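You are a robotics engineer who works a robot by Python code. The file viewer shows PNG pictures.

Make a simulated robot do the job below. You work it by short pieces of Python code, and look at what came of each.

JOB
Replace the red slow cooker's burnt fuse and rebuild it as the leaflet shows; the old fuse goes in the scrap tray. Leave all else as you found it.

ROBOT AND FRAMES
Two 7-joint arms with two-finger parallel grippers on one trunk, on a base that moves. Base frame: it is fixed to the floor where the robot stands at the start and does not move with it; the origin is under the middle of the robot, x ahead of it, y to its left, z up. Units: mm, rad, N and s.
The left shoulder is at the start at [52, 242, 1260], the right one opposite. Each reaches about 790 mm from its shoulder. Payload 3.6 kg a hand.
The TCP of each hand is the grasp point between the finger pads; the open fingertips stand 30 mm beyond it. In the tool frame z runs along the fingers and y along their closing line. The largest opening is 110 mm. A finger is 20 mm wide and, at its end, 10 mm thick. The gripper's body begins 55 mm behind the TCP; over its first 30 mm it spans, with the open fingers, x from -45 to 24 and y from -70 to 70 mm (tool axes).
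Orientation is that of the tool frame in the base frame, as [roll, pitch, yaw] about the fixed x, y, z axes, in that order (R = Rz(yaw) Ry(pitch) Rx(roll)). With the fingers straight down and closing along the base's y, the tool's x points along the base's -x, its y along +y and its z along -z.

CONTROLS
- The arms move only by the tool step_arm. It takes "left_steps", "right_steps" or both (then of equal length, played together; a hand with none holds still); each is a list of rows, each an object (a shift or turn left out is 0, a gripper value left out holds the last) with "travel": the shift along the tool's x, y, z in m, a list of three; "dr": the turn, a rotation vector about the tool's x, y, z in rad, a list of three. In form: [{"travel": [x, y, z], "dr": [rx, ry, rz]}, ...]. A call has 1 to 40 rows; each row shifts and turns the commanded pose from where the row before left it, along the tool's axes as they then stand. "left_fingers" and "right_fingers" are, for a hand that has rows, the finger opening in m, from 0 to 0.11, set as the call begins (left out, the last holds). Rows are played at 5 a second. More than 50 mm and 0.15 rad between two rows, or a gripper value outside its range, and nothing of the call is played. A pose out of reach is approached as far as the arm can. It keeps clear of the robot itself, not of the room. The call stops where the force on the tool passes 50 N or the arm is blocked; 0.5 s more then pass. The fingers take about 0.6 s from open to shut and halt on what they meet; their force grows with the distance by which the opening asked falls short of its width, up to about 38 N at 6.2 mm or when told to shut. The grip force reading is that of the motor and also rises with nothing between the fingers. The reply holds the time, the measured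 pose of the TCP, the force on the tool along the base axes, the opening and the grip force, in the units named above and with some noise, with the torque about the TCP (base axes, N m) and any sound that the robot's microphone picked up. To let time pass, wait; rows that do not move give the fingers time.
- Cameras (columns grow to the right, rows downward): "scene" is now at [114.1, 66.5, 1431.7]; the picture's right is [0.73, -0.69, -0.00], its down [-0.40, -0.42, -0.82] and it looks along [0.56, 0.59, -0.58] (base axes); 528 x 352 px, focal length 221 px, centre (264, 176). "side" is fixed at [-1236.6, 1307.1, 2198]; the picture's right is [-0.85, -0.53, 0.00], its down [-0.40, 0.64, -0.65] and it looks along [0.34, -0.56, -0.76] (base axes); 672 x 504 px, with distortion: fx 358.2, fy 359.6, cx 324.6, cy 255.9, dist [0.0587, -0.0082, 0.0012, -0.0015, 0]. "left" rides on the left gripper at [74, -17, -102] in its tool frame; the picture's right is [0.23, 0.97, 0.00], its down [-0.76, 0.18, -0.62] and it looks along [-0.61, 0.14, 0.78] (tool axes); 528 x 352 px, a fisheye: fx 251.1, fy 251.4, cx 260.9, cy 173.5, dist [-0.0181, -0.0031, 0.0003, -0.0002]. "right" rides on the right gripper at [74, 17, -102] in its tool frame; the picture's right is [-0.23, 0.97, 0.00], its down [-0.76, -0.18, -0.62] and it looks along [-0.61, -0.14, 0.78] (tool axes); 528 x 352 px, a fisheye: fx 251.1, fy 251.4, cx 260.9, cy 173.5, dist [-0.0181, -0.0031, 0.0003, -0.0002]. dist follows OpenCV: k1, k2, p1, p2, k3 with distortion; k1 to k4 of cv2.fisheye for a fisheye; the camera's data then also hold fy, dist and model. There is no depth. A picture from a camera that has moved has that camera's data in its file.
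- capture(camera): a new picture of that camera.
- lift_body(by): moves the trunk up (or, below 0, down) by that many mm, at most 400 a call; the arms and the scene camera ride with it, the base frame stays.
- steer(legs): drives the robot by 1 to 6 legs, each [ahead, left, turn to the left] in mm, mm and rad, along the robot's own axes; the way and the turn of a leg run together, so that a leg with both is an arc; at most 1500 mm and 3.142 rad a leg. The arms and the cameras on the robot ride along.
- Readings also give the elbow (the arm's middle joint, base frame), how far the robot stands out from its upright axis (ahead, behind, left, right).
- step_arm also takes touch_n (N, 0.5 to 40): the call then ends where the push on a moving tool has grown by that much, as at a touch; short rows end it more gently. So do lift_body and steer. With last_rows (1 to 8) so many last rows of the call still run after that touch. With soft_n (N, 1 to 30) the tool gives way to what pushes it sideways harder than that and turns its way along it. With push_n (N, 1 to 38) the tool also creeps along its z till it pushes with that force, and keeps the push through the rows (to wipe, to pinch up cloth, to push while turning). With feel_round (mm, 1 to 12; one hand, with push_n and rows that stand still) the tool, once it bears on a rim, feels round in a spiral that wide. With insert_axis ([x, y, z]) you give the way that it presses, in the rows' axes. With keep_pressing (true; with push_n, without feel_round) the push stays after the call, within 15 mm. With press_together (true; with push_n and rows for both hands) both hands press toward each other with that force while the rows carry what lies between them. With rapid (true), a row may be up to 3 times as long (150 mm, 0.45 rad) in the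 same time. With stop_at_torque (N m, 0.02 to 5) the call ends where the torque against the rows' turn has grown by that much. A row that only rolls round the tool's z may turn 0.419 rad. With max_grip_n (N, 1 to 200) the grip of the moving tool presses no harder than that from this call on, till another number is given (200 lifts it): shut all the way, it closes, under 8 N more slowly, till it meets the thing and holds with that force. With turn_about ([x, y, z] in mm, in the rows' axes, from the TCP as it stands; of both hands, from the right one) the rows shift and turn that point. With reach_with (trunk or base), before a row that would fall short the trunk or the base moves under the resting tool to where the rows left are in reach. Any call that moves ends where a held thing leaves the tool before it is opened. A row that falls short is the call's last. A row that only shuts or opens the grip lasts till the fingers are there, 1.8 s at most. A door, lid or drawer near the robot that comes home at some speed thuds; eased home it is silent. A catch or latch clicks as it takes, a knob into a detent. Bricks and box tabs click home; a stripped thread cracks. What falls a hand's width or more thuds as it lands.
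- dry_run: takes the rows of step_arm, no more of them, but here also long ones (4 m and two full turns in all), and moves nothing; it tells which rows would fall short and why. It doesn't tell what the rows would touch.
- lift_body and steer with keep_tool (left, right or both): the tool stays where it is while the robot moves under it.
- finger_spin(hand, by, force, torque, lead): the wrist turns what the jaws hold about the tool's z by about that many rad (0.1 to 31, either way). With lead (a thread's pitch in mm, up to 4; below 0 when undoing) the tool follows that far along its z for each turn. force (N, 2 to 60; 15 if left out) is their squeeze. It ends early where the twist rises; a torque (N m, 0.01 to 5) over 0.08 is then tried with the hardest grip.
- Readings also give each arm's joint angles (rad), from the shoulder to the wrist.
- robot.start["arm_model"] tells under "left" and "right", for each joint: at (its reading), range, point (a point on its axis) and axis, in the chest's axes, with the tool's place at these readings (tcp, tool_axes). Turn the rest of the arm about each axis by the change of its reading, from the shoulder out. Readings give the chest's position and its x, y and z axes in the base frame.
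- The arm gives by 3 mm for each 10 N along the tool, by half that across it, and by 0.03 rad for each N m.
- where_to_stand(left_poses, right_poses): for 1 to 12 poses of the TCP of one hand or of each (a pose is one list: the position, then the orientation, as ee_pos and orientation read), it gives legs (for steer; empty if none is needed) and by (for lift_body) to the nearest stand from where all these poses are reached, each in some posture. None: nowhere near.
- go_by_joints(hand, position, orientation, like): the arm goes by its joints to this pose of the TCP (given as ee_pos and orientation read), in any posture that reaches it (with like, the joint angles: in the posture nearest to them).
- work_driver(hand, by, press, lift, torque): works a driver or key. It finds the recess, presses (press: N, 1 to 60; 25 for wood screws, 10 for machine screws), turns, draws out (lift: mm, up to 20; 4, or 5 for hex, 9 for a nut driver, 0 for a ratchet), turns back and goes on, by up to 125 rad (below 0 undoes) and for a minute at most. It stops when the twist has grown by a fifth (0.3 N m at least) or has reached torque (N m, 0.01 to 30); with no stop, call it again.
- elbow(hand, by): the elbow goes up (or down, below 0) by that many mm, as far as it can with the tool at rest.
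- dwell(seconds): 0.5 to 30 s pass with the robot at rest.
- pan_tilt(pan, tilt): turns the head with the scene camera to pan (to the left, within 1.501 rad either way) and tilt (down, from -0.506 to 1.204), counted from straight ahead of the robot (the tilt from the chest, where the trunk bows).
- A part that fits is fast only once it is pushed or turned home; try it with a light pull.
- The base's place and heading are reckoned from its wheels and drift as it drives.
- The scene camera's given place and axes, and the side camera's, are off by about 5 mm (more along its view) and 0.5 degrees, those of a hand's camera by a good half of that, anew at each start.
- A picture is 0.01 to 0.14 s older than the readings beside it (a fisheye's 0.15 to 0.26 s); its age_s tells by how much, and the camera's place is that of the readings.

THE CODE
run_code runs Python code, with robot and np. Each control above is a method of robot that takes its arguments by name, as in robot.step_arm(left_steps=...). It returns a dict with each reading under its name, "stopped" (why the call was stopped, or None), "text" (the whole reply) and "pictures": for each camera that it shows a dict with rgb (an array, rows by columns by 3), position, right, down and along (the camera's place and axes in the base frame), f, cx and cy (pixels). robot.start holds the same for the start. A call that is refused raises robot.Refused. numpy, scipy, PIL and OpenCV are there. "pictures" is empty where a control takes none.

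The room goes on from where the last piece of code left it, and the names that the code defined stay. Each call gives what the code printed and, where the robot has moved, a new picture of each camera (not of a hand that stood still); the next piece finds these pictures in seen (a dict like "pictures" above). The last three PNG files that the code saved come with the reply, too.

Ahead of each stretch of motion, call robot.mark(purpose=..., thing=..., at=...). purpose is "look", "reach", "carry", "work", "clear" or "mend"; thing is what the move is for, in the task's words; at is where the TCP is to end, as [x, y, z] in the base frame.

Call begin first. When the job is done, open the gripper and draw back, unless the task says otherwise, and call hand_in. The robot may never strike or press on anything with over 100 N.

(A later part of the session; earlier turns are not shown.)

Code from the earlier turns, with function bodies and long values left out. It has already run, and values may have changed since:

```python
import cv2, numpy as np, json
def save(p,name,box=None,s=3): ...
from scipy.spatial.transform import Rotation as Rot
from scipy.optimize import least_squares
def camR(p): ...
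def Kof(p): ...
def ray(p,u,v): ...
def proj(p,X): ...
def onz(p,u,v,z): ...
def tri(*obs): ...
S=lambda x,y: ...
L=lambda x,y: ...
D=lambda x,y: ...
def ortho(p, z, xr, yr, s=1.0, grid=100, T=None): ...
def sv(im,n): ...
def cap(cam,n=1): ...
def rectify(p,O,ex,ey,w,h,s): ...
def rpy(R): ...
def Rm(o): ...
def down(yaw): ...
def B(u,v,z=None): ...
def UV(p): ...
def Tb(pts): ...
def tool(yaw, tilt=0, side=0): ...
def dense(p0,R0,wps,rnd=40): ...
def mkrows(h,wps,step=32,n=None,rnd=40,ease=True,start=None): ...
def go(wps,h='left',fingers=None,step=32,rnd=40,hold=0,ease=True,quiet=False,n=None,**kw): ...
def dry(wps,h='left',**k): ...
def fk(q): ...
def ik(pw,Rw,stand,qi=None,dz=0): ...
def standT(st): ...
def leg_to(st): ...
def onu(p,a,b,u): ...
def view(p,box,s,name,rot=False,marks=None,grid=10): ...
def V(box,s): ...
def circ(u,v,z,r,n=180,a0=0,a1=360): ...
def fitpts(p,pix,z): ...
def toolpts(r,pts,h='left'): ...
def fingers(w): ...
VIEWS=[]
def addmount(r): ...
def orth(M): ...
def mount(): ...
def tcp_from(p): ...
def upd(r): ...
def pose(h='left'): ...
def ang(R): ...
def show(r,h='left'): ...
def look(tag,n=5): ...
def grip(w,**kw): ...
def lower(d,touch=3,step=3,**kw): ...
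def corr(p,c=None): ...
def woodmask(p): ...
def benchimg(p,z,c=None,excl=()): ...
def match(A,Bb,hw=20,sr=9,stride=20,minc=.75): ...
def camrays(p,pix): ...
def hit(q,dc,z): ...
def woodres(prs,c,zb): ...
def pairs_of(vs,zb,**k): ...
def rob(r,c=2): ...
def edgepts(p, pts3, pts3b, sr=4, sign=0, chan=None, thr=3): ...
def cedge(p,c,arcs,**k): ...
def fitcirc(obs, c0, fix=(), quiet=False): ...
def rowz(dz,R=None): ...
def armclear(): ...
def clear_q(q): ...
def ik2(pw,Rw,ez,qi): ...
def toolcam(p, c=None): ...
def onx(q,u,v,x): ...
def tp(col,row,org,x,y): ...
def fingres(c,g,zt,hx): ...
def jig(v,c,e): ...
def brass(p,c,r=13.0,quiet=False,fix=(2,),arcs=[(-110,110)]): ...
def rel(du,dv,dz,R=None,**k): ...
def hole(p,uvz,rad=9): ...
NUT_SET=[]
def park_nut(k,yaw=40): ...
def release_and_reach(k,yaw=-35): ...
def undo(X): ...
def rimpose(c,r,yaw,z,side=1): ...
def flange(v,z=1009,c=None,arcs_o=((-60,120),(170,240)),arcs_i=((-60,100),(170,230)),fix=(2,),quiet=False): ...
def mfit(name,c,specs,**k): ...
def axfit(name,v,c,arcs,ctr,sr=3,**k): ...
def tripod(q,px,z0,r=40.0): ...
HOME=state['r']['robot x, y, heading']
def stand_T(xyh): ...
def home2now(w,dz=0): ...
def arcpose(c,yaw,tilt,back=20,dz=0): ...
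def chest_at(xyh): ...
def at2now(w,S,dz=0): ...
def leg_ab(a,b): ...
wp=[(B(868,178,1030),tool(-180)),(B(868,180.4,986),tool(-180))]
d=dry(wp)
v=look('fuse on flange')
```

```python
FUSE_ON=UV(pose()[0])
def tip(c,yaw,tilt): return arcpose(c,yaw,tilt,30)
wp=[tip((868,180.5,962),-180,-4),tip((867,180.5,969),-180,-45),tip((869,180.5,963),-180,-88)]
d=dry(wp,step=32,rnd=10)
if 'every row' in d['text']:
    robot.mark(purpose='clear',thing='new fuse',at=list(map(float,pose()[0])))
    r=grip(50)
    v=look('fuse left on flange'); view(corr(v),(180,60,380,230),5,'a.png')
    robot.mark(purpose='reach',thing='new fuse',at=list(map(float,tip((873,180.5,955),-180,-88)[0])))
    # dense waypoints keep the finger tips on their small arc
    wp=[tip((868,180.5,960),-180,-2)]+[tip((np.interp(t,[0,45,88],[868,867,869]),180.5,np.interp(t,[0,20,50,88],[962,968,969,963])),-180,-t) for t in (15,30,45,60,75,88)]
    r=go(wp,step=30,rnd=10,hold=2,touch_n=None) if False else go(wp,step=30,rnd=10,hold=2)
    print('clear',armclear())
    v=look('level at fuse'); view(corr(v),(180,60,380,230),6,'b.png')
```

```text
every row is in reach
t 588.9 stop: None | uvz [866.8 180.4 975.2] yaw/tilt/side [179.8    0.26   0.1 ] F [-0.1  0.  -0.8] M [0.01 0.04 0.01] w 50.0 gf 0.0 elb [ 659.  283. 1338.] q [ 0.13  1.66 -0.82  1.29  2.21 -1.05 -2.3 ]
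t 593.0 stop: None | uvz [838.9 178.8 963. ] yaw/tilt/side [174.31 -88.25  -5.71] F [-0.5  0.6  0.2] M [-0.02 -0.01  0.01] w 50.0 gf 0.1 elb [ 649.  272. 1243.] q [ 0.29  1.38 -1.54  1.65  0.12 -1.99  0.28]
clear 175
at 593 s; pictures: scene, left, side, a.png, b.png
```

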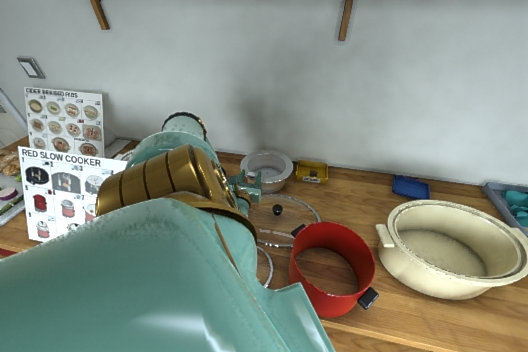

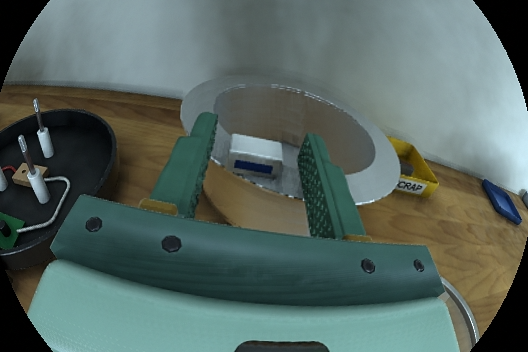

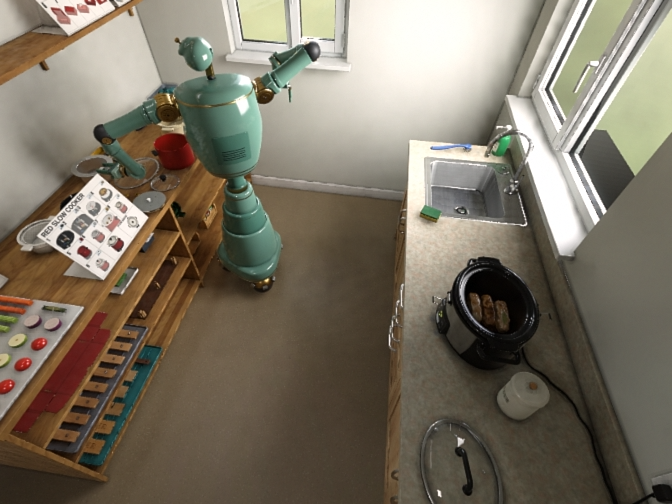

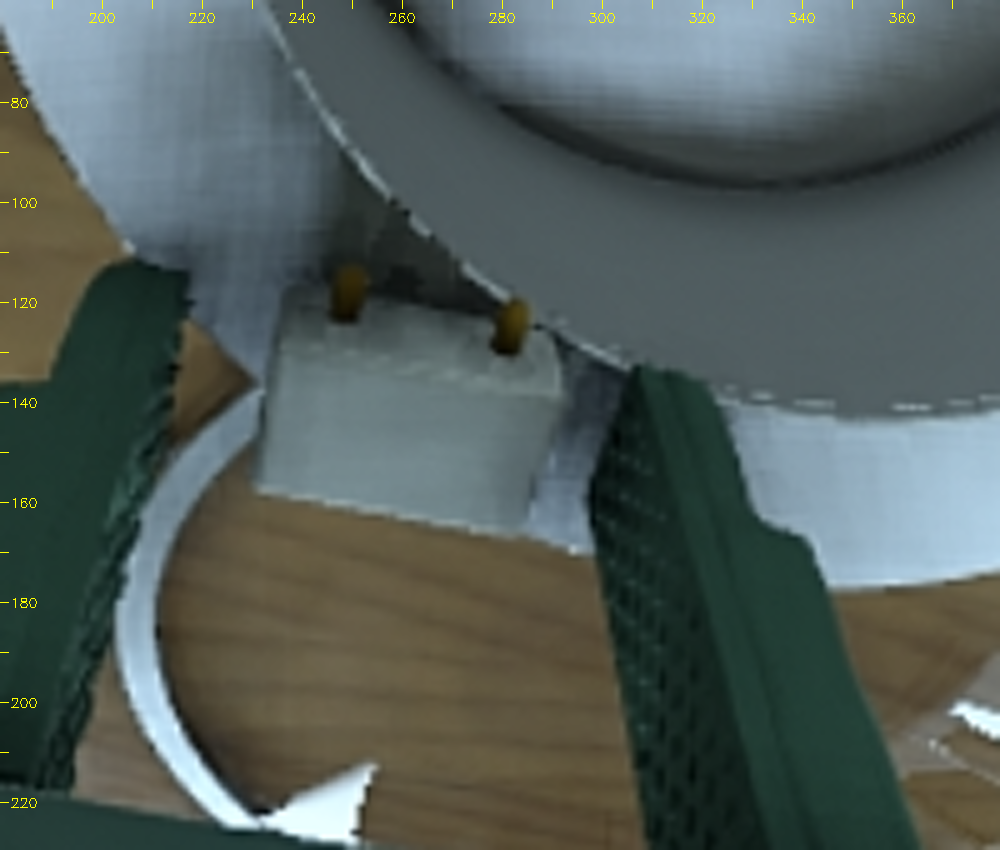

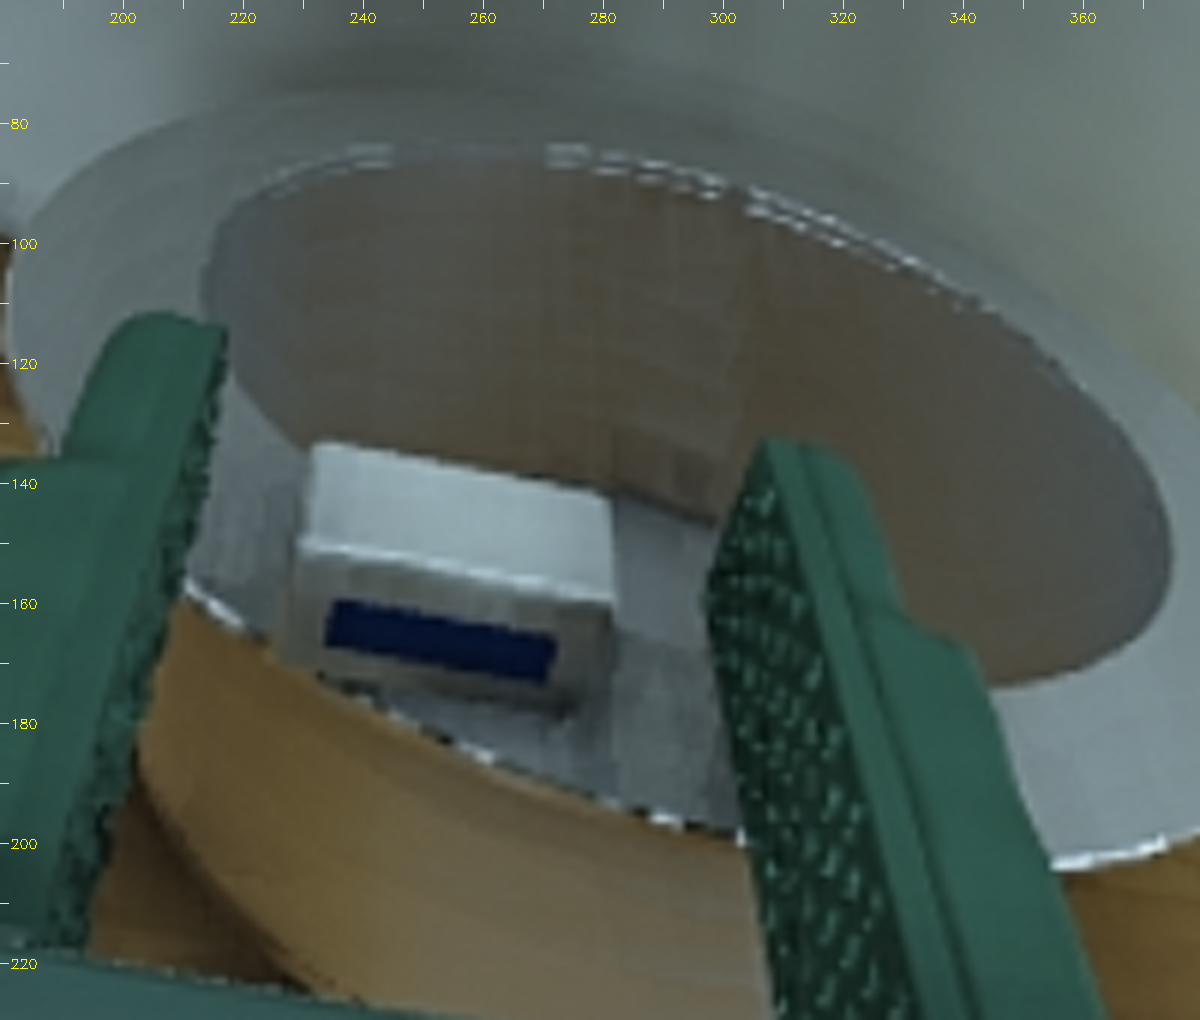

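```python
f=V((180,60),6); q=corr(VIEWS[-1]); p,R=pose()
pc=[f(313,440),f(614,494),f(616,601),f(297,541)]
lab=[f(332,599),f(557,644),f(547,684),f(324,645)]
def boxres(x,Wd=14.5):
    c=x[:3]; a=x[3]; Rz=Rot.from_euler('z',a).as_matrix()
    P_=np.array([[10,16,Wd/2],[10,-16,Wd/2],[-10,-16,Wd/2],[-10,16,Wd/2],[-10.2,x[4],x[5]],[-10.2,-x[4],x[5]],[-10.2,-x[4],-x[5]],[-10.2,x[4],-x[5]]])@Rz.T+c
    return (proj(q,Tb(P_))-np.array(pc+lab)).ravel()
s=least_squares(boxres,[867,180,950,0,12,3]); print(s.x.round(2),np.degrees(s.x[3]),np.abs(s.fun).round(1))
print('tool frame',(R.T@(B(*s.x[:3])-p)).round(1),'tip',UV(p+30*R[:,2]).round(1))
co,ci=flange(VIEWS[-1],z=942.5,c=(952,140),arcs_o=((160,260),),arcs_i=((180,330),),fix=(3,))
```

```text
[868.14 179.18 947.72  -0.01  11.18   2.7 ] -0.3435353720660918 [0.2 0.3 0.7 0.5 0.7 1.6 1.  1.2 0.2 0.5 0.5 0.9 0.1 0.7 0.1 1. ]
tool frame [-14.4  -0.3  29.6] tip [868.9 178.8 962.1]
[952.36 135.84 938.88 106.5 ] n 34 mad 0.25
[954.23 135.25 938.71  78.7 ] n 51 mad 0.27
at 593 s; pictures: none, as the robot has not moved
```

```python
p,R=pose()
wp=[(p+R@np.array([-9.3,-0.3,4.6]),tool(-180.2,-88.2))]
r=go(wp,n=5,touch_n=3,hold=1)
if r['stopped'] is None:
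    r=grip(0,max_grip_n=200)
v=look('fuse regripped'); view(corr(v),(180,60,380,230),6,'b.png')
```

```text
t 594.4 stop: None | uvz [842.1 179.4 953.6] yaw/tilt/side [174.14 -88.29  -5.79] F [ 0.1 -0.1 -0.1] M [0.02 0.   0.  ] w 50.0 gf 0.0 elb [ 648.  269. 1237.] q [ 0.29  1.35 -1.54  1.6   0.1  -1.96  0.28]
t 595.4 stop: None | uvz [842.4 180.  951.9] yaw/tilt/side [-176.7   -88.23    3.32] F [-0.2 -0.2  0.6] M [ 0.05  0.01 -0.05] w 30.9 gf 37.9 elb [ 652.  272. 1234.] q [ 0.29  1.35 -1.54  1.59  0.1  -1.96  0.28]
at 595 s; pictures: scene, left, side, b.png
```

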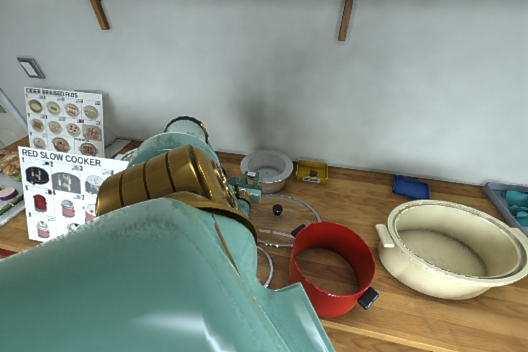

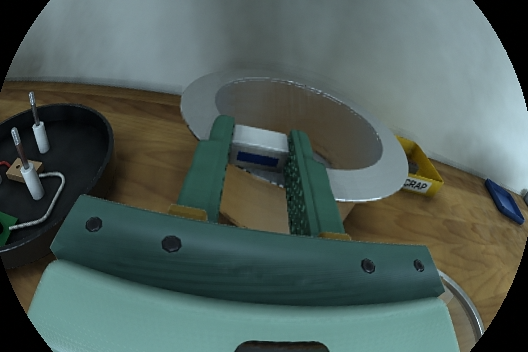

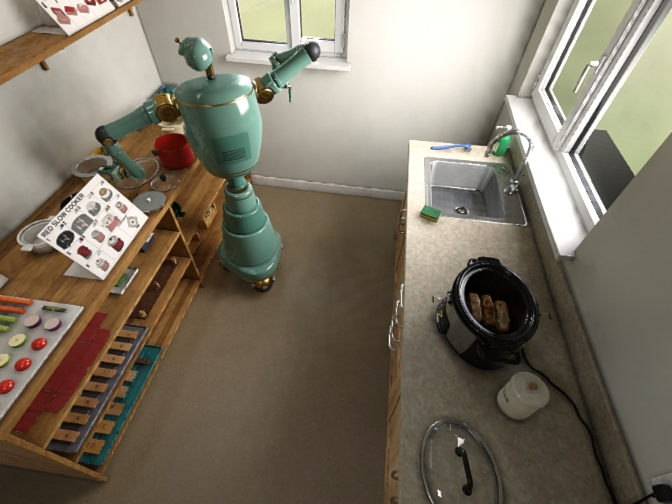

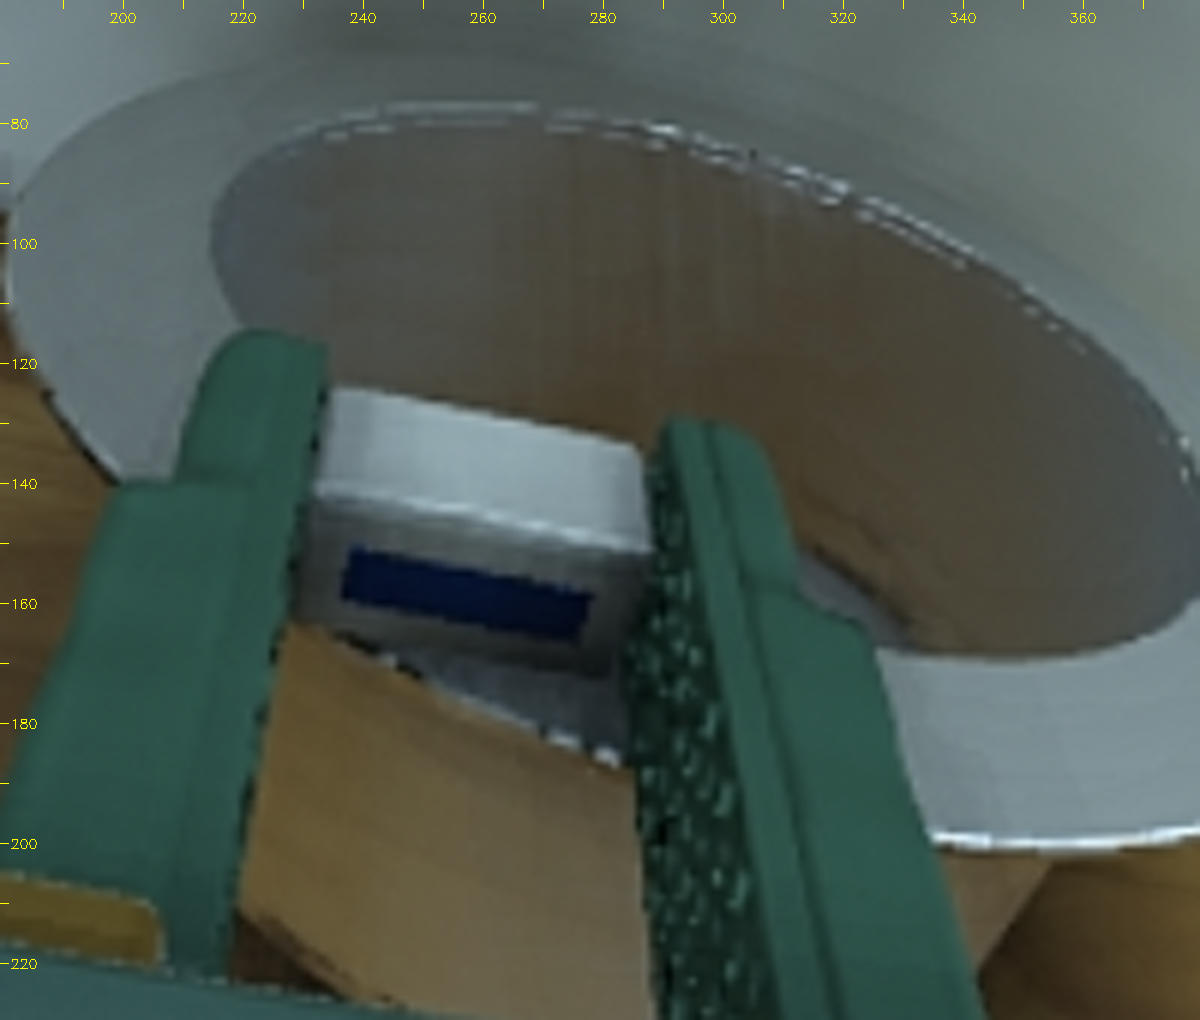

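```python
FR=pose()[1].T@tool(-180,-90)   # fuse axes in the tool frame
robot.mark(purpose='carry',thing='new fuse',at=list(map(float,B(870,400,919))))
wp=[tip((871,180,975),-180,-87),tip((872,205,992),-179,-45),(B(874,247,1020),tool(-176.3,1.75))]
d=dry(wp,step=36,rnd=25)
if 'every row' in d['text']:
    r=go(wp,step=36,rnd=25); print('clear',armclear())
    if r['stopped'] is None and UV(r['left_elbow'])[2]>1270:
        r=upd(robot.steer(legs=[leg_ab(r['robot x, y, heading'],[*B(156.3,184.2),HOME[2]])])); show(r); print(r['robot x, y, heading'],HOME,r['chest position'],'clear',armclear())
        EPOCH=5
    v=look('fuse over base'); view(corr(v),(130,0,420,220),4,'a.png')
```

```text
every row is in reach
t 599.0 stop: None | uvz [ 876.1  246.5 1022.8] yaw/tilt/side [-176.02    1.95   -0.27] F [-1.  -0.  -1.1] M [0.02 0.02 0.  ] w 30.9 gf 37.9 elb [ 688.  135. 1395.] q [-1.01  2.23 -0.88  1.22  0.36  0.96 -0.78]
clear 286
t 600.5 stop: None | uvz [ 876.2  398.1 1022.8] yaw/tilt/side [-176.32    1.76    0.05] F [0.4 0.6 0.1] M [-0.03 -0.01  0.  ] w 30.9 gf 38.0 elb [ 689.  290. 1399.] q [-1.01  2.22 -0.88  1.22  0.36  0.96 -0.78]
[72.8, 231.0, -0.626] [74.0, 227.5, -0.622] [89.4, 221.8, 1329.8] clear 221
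at 600 s; pictures: scene, right, left, side, a.png
```

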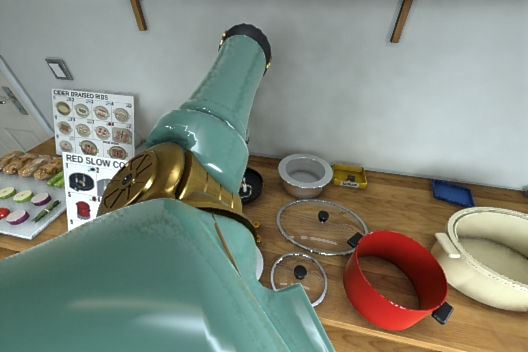

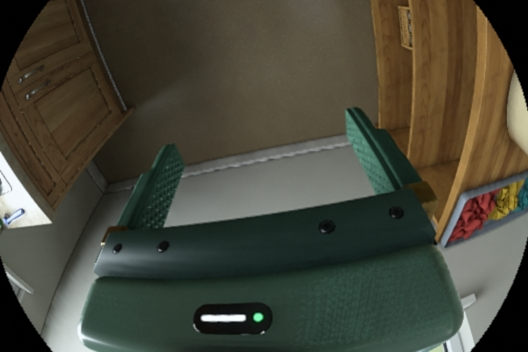

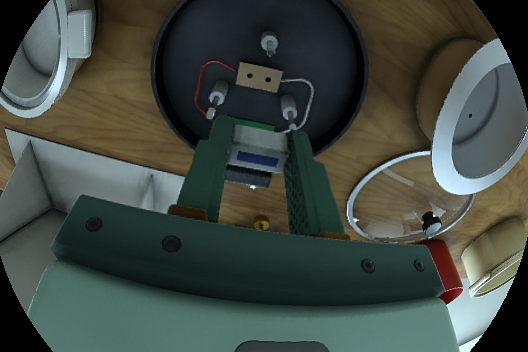

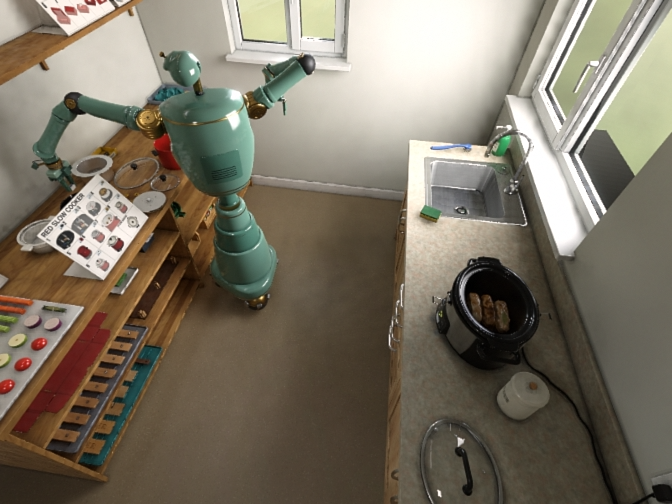

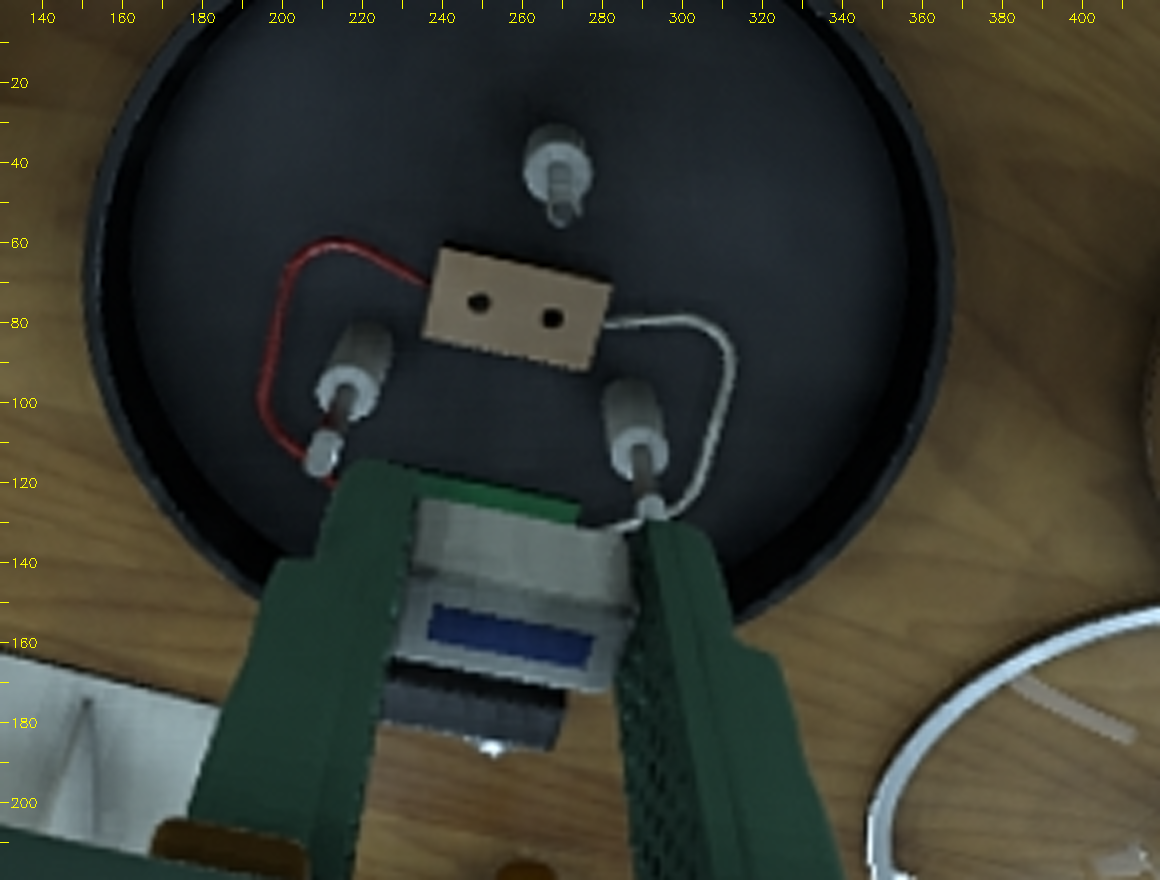

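```python
v=VIEWS[-1]; q=corr(v); f=V((130,0),4)
def blob(p,c,rad=5,dark=True):
    g=p['rgb'][...,:2].astype(float).mean(2); yy,xx=np.mgrid[:352,:528]; c=np.array(c,float)
    if not dark: g=-g
    for i in range(4):
        d=np.hypot(xx-c[0],yy-c[1]); m=d<rad; bg=np.median(g[(d>rad)&(d<rad+2)]); lo=np.percentile(g[m],5)
        w=np.clip((bg-g)/(bg-lo)*1.4-.2,0,1)*m; c=np.array([(w*xx).sum(),(w*yy).sum()])/w.sum()
    return c
H=[blob(v,f(479,302)),blob(v,f(553,318))]
posts=[f(558,172),f(347,394),f(638,455)]
tripod(q,posts,906)
for z in (882,884,886):
    X=np.array([UV(onz(q,*h,z))[:2] for h in H]); print(z,X.mean(0).round(2),np.linalg.norm(X[0]-X[1]).round(2),np.degrees(np.arctan2(-(X[0]-X[1])[0],(X[0]-X[1])[1])).round(2))
sc=[f(443,246),f(613,285),f(588,371),f(422,336)]
X=np.array([UV(onz(q,*h,884))[:2] for h in sc]); print(X.round(1),X.mean(0).round(2),np.linalg.norm(X-np.roll(X,1,0),axis=1).round(1))
print('tcp',UV(pose()[0]))
qt=toolcam(v)
def fusepts(c,Wd=14.0):
    # fuse axes FR (tool frame): x = width (camera side), y = length, z = toward pins
    return lambda P_: np.array(P_)@FR.T+c
F_=fusepts(np.array([-4.5,0,25.]))
ed=np.vstack([np.linspace(a,b,12) for a,b in [((7,-16,10),(7,16,10)),((7,-16,-10),(7,16,-10)),((-7,-16,-10),(-7,16,-10))]])
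view(qt,(215,110,305,185),12,'a.png',marks=[(F_(ed),(255,0,0),2)])
```

```text
z 907.6 centre [874.66 400.24] radii [40.3 39.8 39.9] angles [3.41 3.66 2.92]
882 [874.08 400.07] 18.23 3.71
884 [874.72 400.23] 18.08 3.71
886 [875.37 400.39] 17.92 3.71
[[885.8 421.3]
 [887.9 379.9]
 [864.5 378.5]
 [861.9 420.3]] [875.05 400.02] [23.9 41.4 23.5 41.9]
tcp [ 876.21   398.13  1022.836]
at 600 s; pictures: a.png
```

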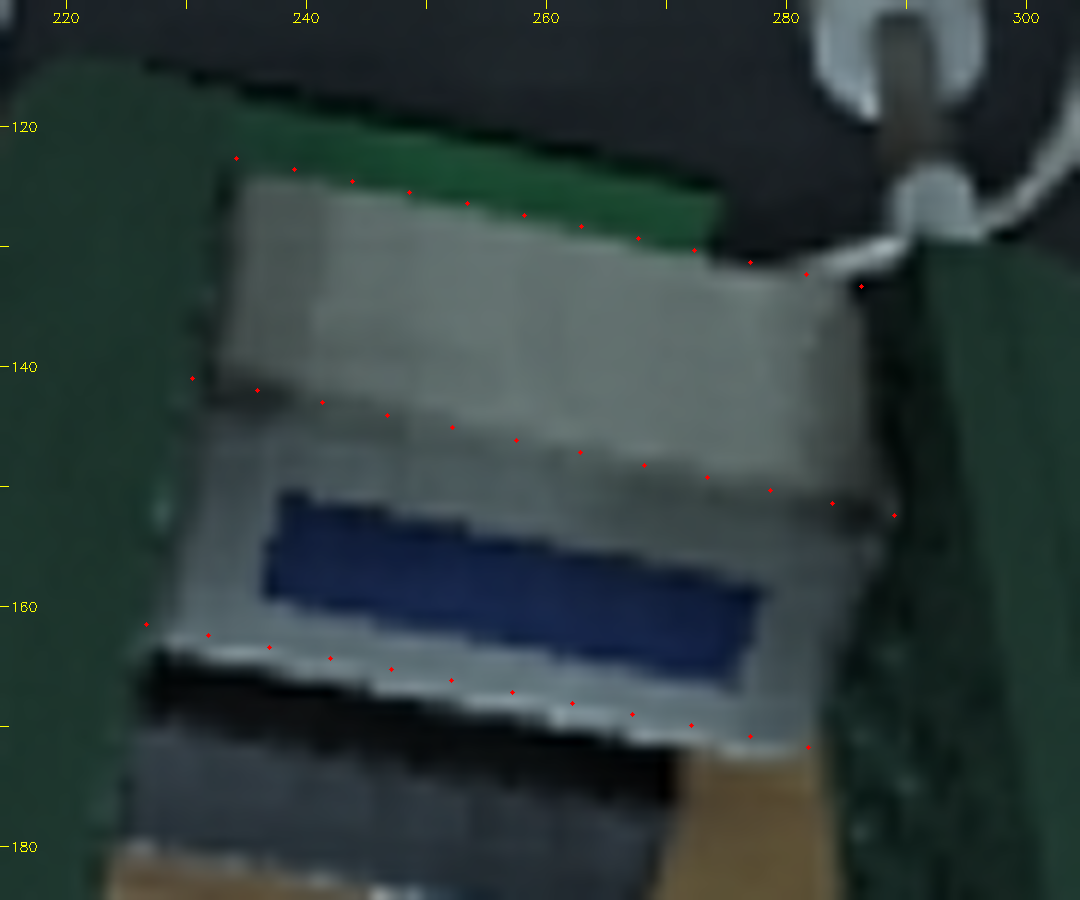

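```python
FC=np.array([-5.0,0,25.0])
def fusepose(u,v_,zc,yaw=3.7):
    # TCP pose that puts the fuse centre at (u,v,zc), upright
    R=tool(yaw-180)@FR.T; return (B(u,v_,zc)-R@FC,R)
wp=[fusepose(874.7,400.2,965),fusepose(874.7,400.2,920)]
print(UV(wp[-1][0]),ang(wp[-1][1]))
d=dry(wp)
if 'every row' in d['text']:
    r=go(wp,step=20,rnd=15,hold=2)
    v=look('fuse near socket'); view(corr(v),(180,30,350,180),7,'a.png')
```

```text
[880.455 400.589 944.834] [-176.198    1.766    0.016]
every row is in reach
t 602.3 stop: None | uvz [879.8 398.  945.1] yaw/tilt/side [-176.34    1.73   -0.04] F [-0.6 -0.4 -0.8] M [-0.01 -0.03  0.03] w 30.9 gf 38.3 elb [ 687.  344. 1343.] q [-1.16  1.95 -0.39  1.02 -0.14  0.83 -0.42]
at 602 s; pictures: scene, right, left, side, a.png
```

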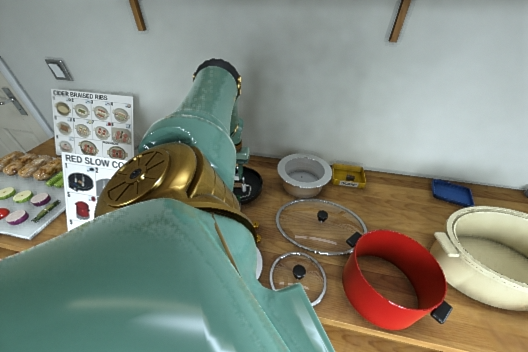

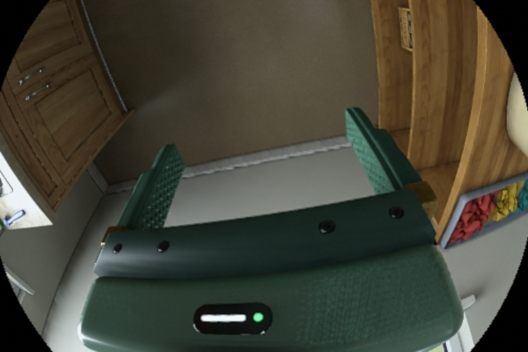

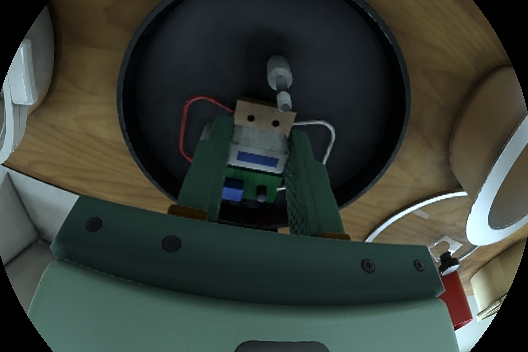

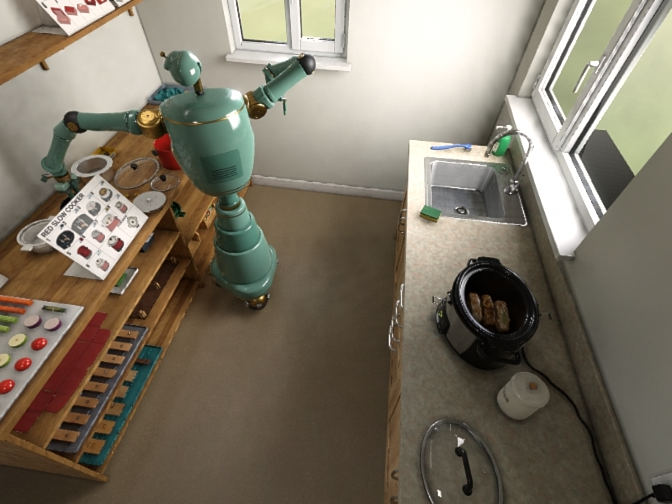

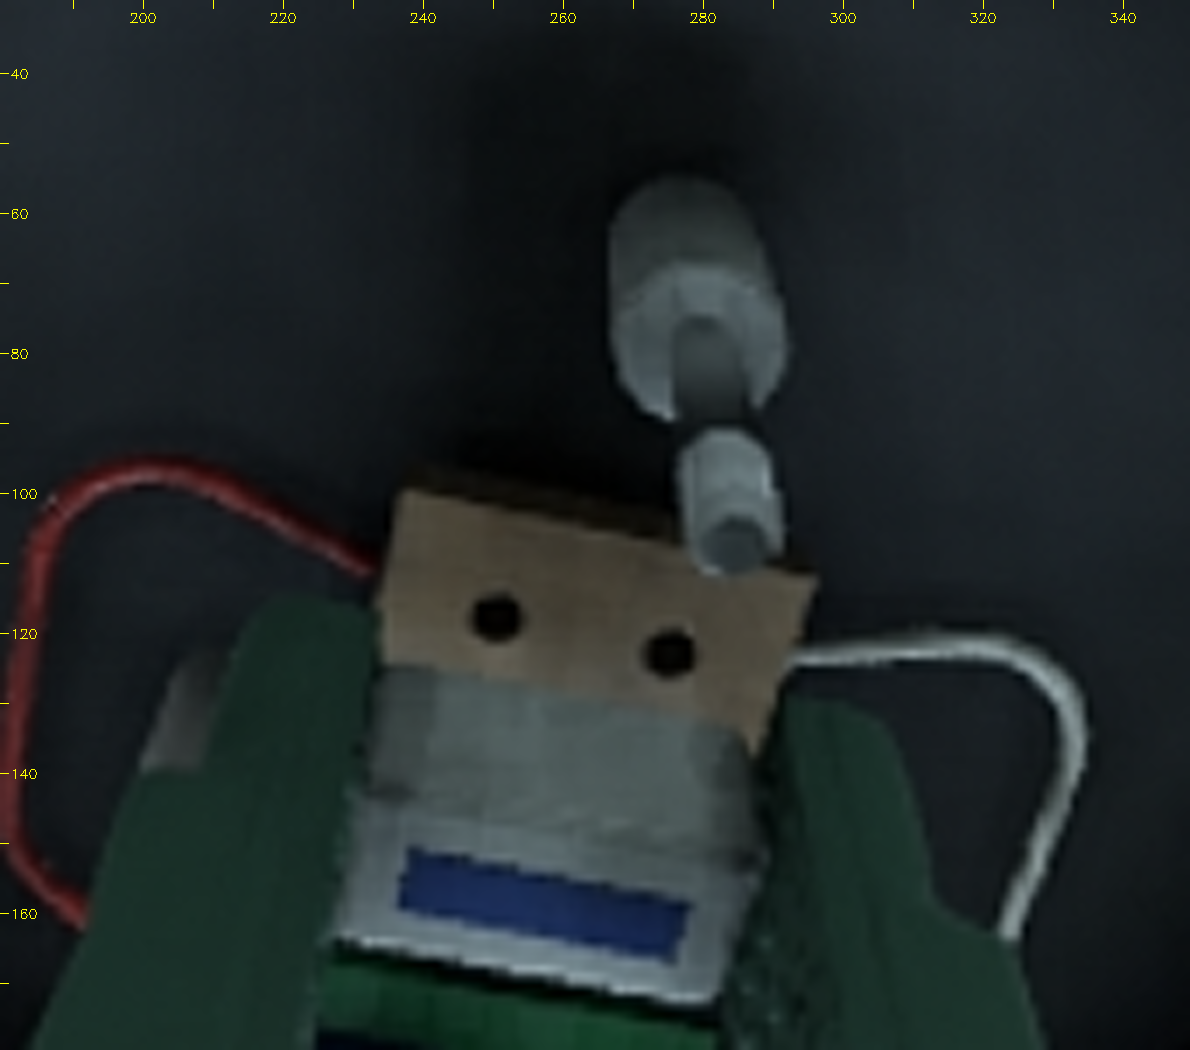

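```python
v=VIEWS[-1]; q=corr(v); f=V((180,30),7); p,R=pose()
H2=[blob(v,f(497,618),6),blob(v,f(668,653),6)]
for a,b in zip(H,H2):
    X,e=tri((corr(VIEWS[-2]),*a),(q,*b)); print(UV(X).round(1),e)
print('fuse centre',UV(p+R@FC).round(2))
for z in (882,884,886):
    X=np.array([UV(onz(q,*h,z))[:2] for h in H2]); print(z,X.mean(0).round(2),np.linalg.norm(X[0]-X[1]).round(2),np.degrees(np.arctan2(-(X[0]-X[1])[0],(X[0]-X[1])[1])).round(2))
# pins' spacing and sideways place from the first grip
qg=toolcam([w for w in VIEWS if w['tag']=='new fuse gripped'][0]); g=V((180,60),6)
for px_ in (g(404,374),g(601,411)):
    o,d=ray(qg,*px_); print('pin root',(o+d*(26-o[2])/d[2]).round(2))
qt=toolcam(v)
lab=[f(407,847),f(692,901),f(676,964),f(397,907)]
X=np.array([onz(qt,*l,14.8) for l in lab]); print(X.round(2),X.mean(0).round(2))
dry([fusepose(874.7,400.2,892)])
```

```text
[880.  407.2 899.4] [2.8, 2.8]
[882.3 391.3 902.4] [2.4, 2.4]
fuse centre [874.02 397.62 920.23]
882 [872.42 393.87] 18.07 3.49
884 [873.44 394.17] 17.84 3.49
886 [874.47 394.48] 17.61 3.49
pin root [ 9.42 -9.18 26.  ]
pin root [ 9.77  9.42 26.  ]
[[ -2.91 -11.24  14.8 ]
 [ -2.88  11.44  14.8 ]
 [ -9.16  11.82  14.8 ]
 [ -8.66 -11.04  14.8 ]] [-5.9   0.24 14.8 ]
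every row is in reach
at 602 s; pictures: scene, side
```

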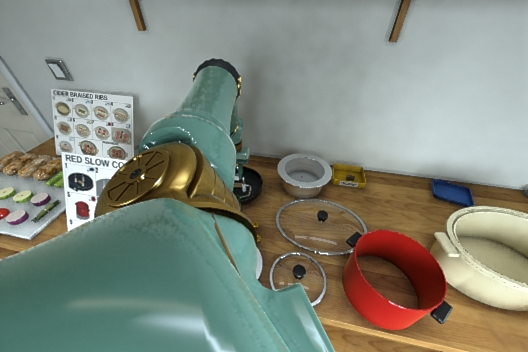

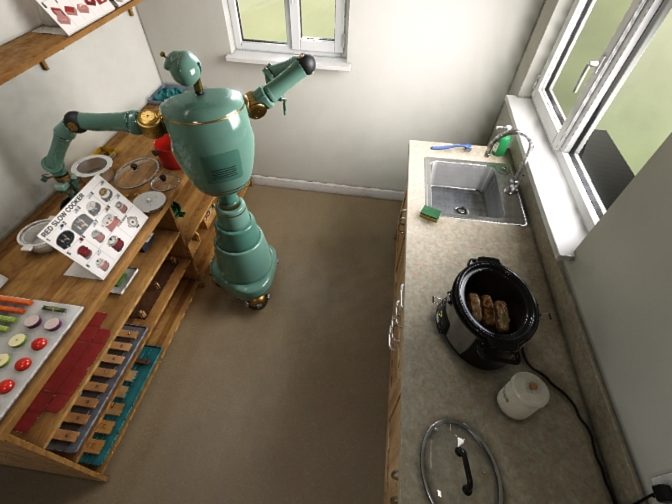

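```python
FC=np.array([-5.6,0.2,25.0])
r=rel(-0.7,-3.7,-16,R=tool(3.5-180)@FR.T,n=5,hold=2)
v=look('fuse just over socket'); q=corr(v)
view(q,(205,85,315,185),10,'a.png'); print(r['chest position'])
```

```text
t 604.8 stop: None | uvz [879.9 395.1 929.1] yaw/tilt/side [-176.33    1.75   -0.17] F [ 0.5 -0.3  0.3] M [ 0.01  0.03 -0.01] w 30.9 gf 38.1 elb [ 641.  440. 1277.] q [-0.45  1.44 -0.16  0.99 -1.57  1.16  0.04]
[91.3, 218.9, 1328.4]
at 605 s; pictures: scene, left, side, a.png
```

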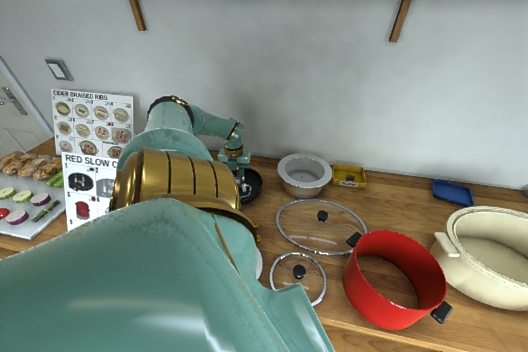

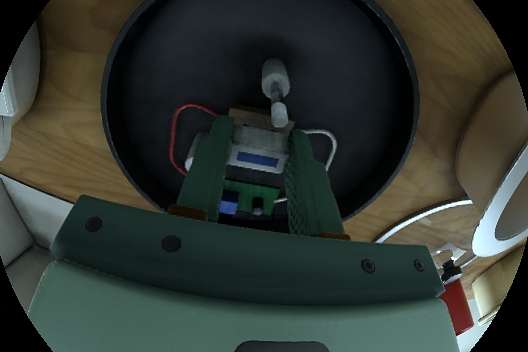

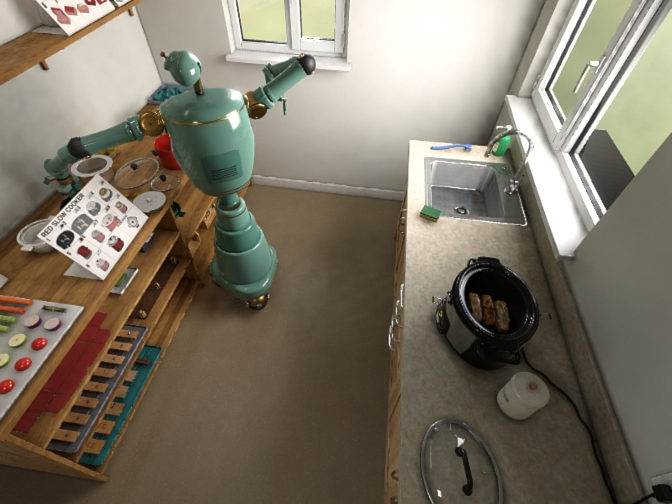

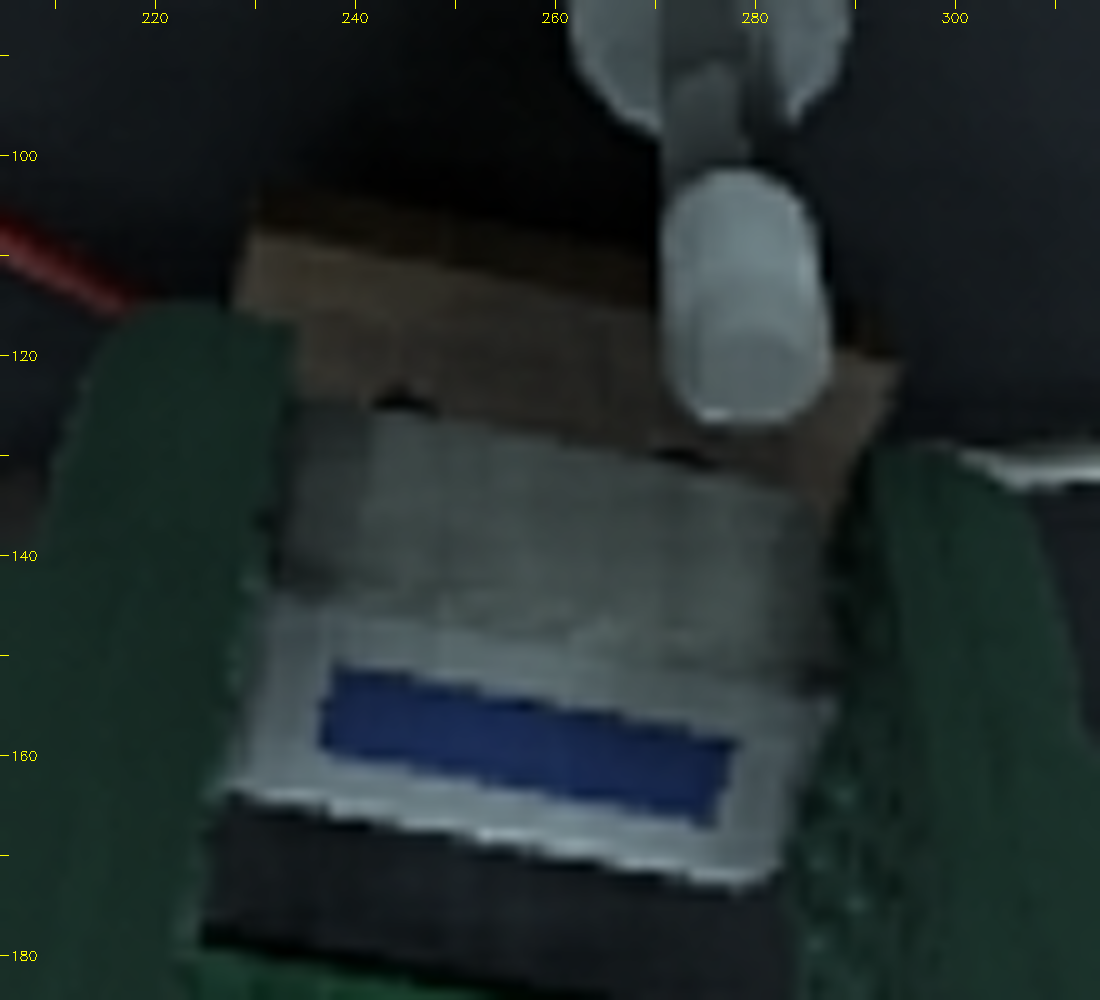

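```python
print('clear',armclear())
f=V((205,85),10); p,R=pose(); print('fuse centre',UV(p+R@FC).round(2))
cs=[f(251,228),f(904,364)]; hs=[f(404,389),f(682,450)]
# the same corners in the view before, for scale
f0=V((180,30),7); X=np.array([UV(onz(corr(VIEWS[-2]),*h,882.6))[:2] for h in (f0(399,488),f0(819,577))]); print('before',X.mean(0).round(2),np.linalg.norm(X[0]-X[1]).round(2))
for z in (880,882,884,886):
    X=np.array([UV(onz(q,*h,z))[:2] for h in cs]); Y=np.array([UV(onz(q,*h,z))[:2] for h in hs])
    print(z,X.mean(0).round(2),np.linalg.norm(X[0]-X[1]).round(2),np.degrees(np.arctan2(-(X[0]-X[1])[0],(X[0]-X[1])[1])).round(2),'holes',Y.mean(0).round(2),np.linalg.norm(Y[0]-Y[1]).round(2))
```

```text
clear 119
fuse centre [873.52 394.58 904.33]
before [884.79 394.73] 42.53
880 [884.1  394.76] 43.16 3.74 holes [874.41 394.48] 18.9
882 [885.06 395.04] 42.57 3.74 holes [875.51 394.76] 18.64
884 [886.03 395.32] 41.97 3.74 holes [876.61 395.05] 18.38
886 [886.99 395.61] 41.38 3.74 holes [877.71 395.33] 18.12
at 605 s; pictures: none, as the robot has not moved
```

```python
robot.mark(purpose='work',thing='new fuse',at=list(map(float,p-[0,0,12])))
p,R=pose(); Z0=p[2]
r=go([(p+B(-.5,-.3,-3),R),(p+B(-.5,-.3,-14),R)],n=12,ease=False,rnd=1,touch_n=5)
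print('sunk',Z0-pose()[0][2])
v=look('fuse in holes'); view(corr(v),(205,85,315,185),10,'a.png')
```

```text
t 607.4 stop: stopped in row 10 (left hand): the force on the tool changed by as much as was asked; the commanded pose now lies on the row's line, as far along as the tool got | uvz [878.  394.1 919.1] yaw/tilt/side [-176.44    1.78   -0.18] F [ 0.5 -0.  -0.3] M [ 0.01  0.04 -0.04] w 30.9 gf 37.5 elb [ 645.  442. 1267.] q [-0.36  1.41 -0.2   0.96 -1.63  1.18  0.04]
  >> stopped in row 10 (left hand): the force on the tool changed by as much as was asked; the commanded pose now lies on the row's line, as far along as the tool got
sunk 10.075473653113022
at 607 s; pictures: scene, left, side, a.png
```

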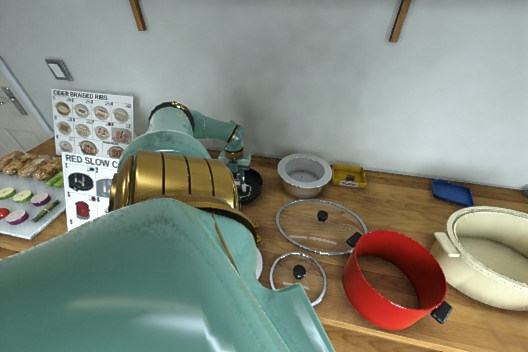

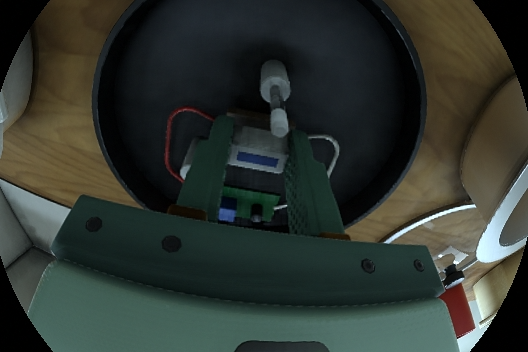

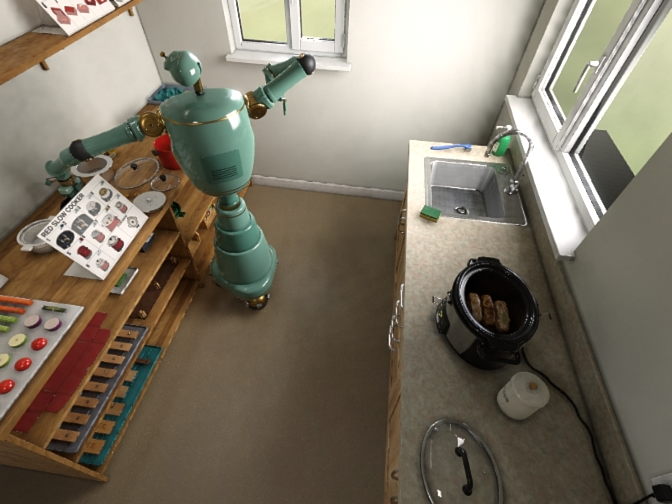

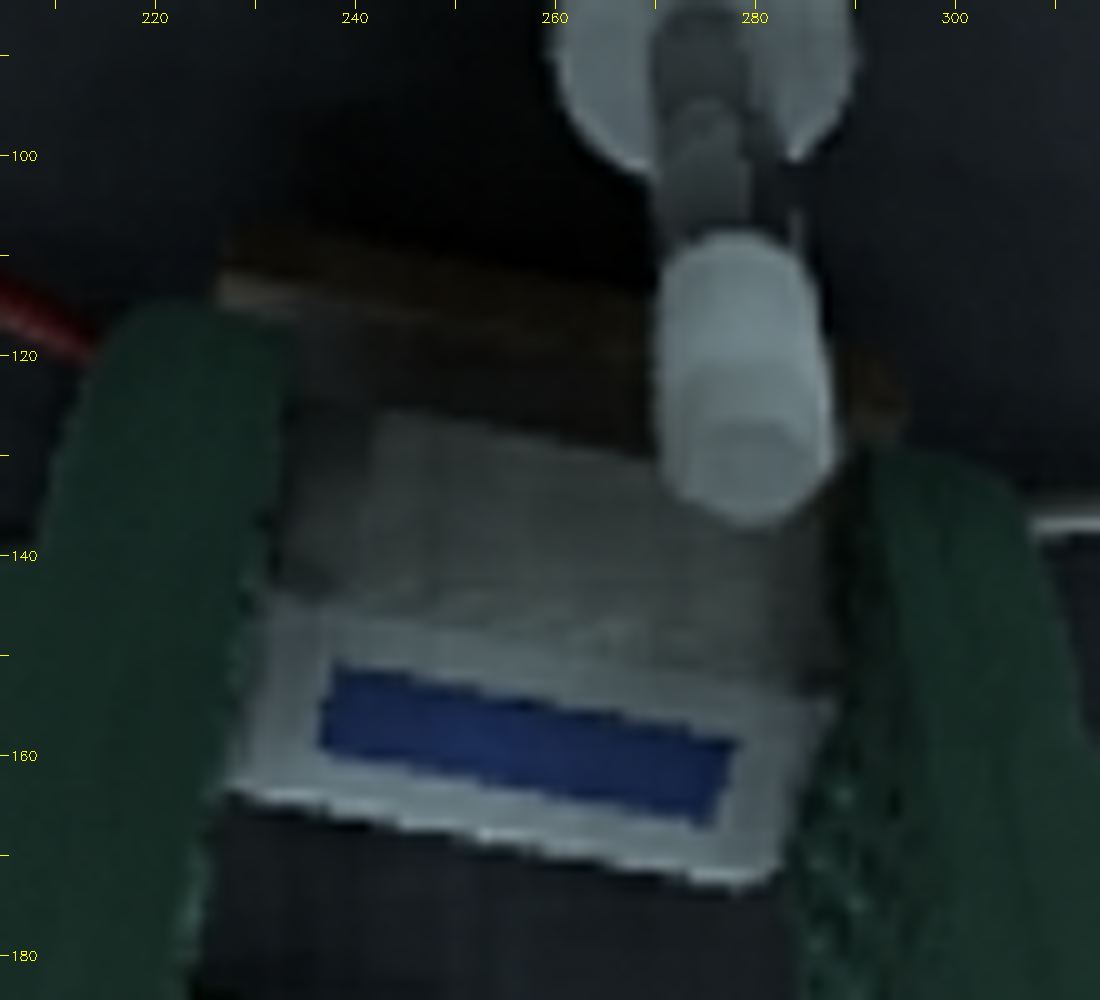

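```python
p,R=pose()
r=go([(p-[0,0,11],R)],n=11,ease=False,touch_n=22)
print('sunk',Z0-pose()[0][2])
v=look('fuse pressed'); 
def bright(p,g=2.5):
    q=dict(p); q['rgb']=np.clip(255*(p['rgb']/255.*g)**.8,0,255).astype(np.uint8); return q
view(bright(corr(v)),(205,85,315,185),10,'a.png')
```

```text
t 609.8 stop: None | uvz [876.8 394.  915.5] yaw/tilt/side [-176.36    1.84   -0.09] F [-2.3  1.5 12. ] M [-0.02  0.08 -0.06] w 30.9 gf 38.8 elb [ 642.  439. 1259.] q [-0.3   1.38 -0.23  0.93 -1.68  1.2   0.02]
  >> heard: snap
sunk 13.660035615191646
at 610 s; pictures: scene, left, side, a.png
```

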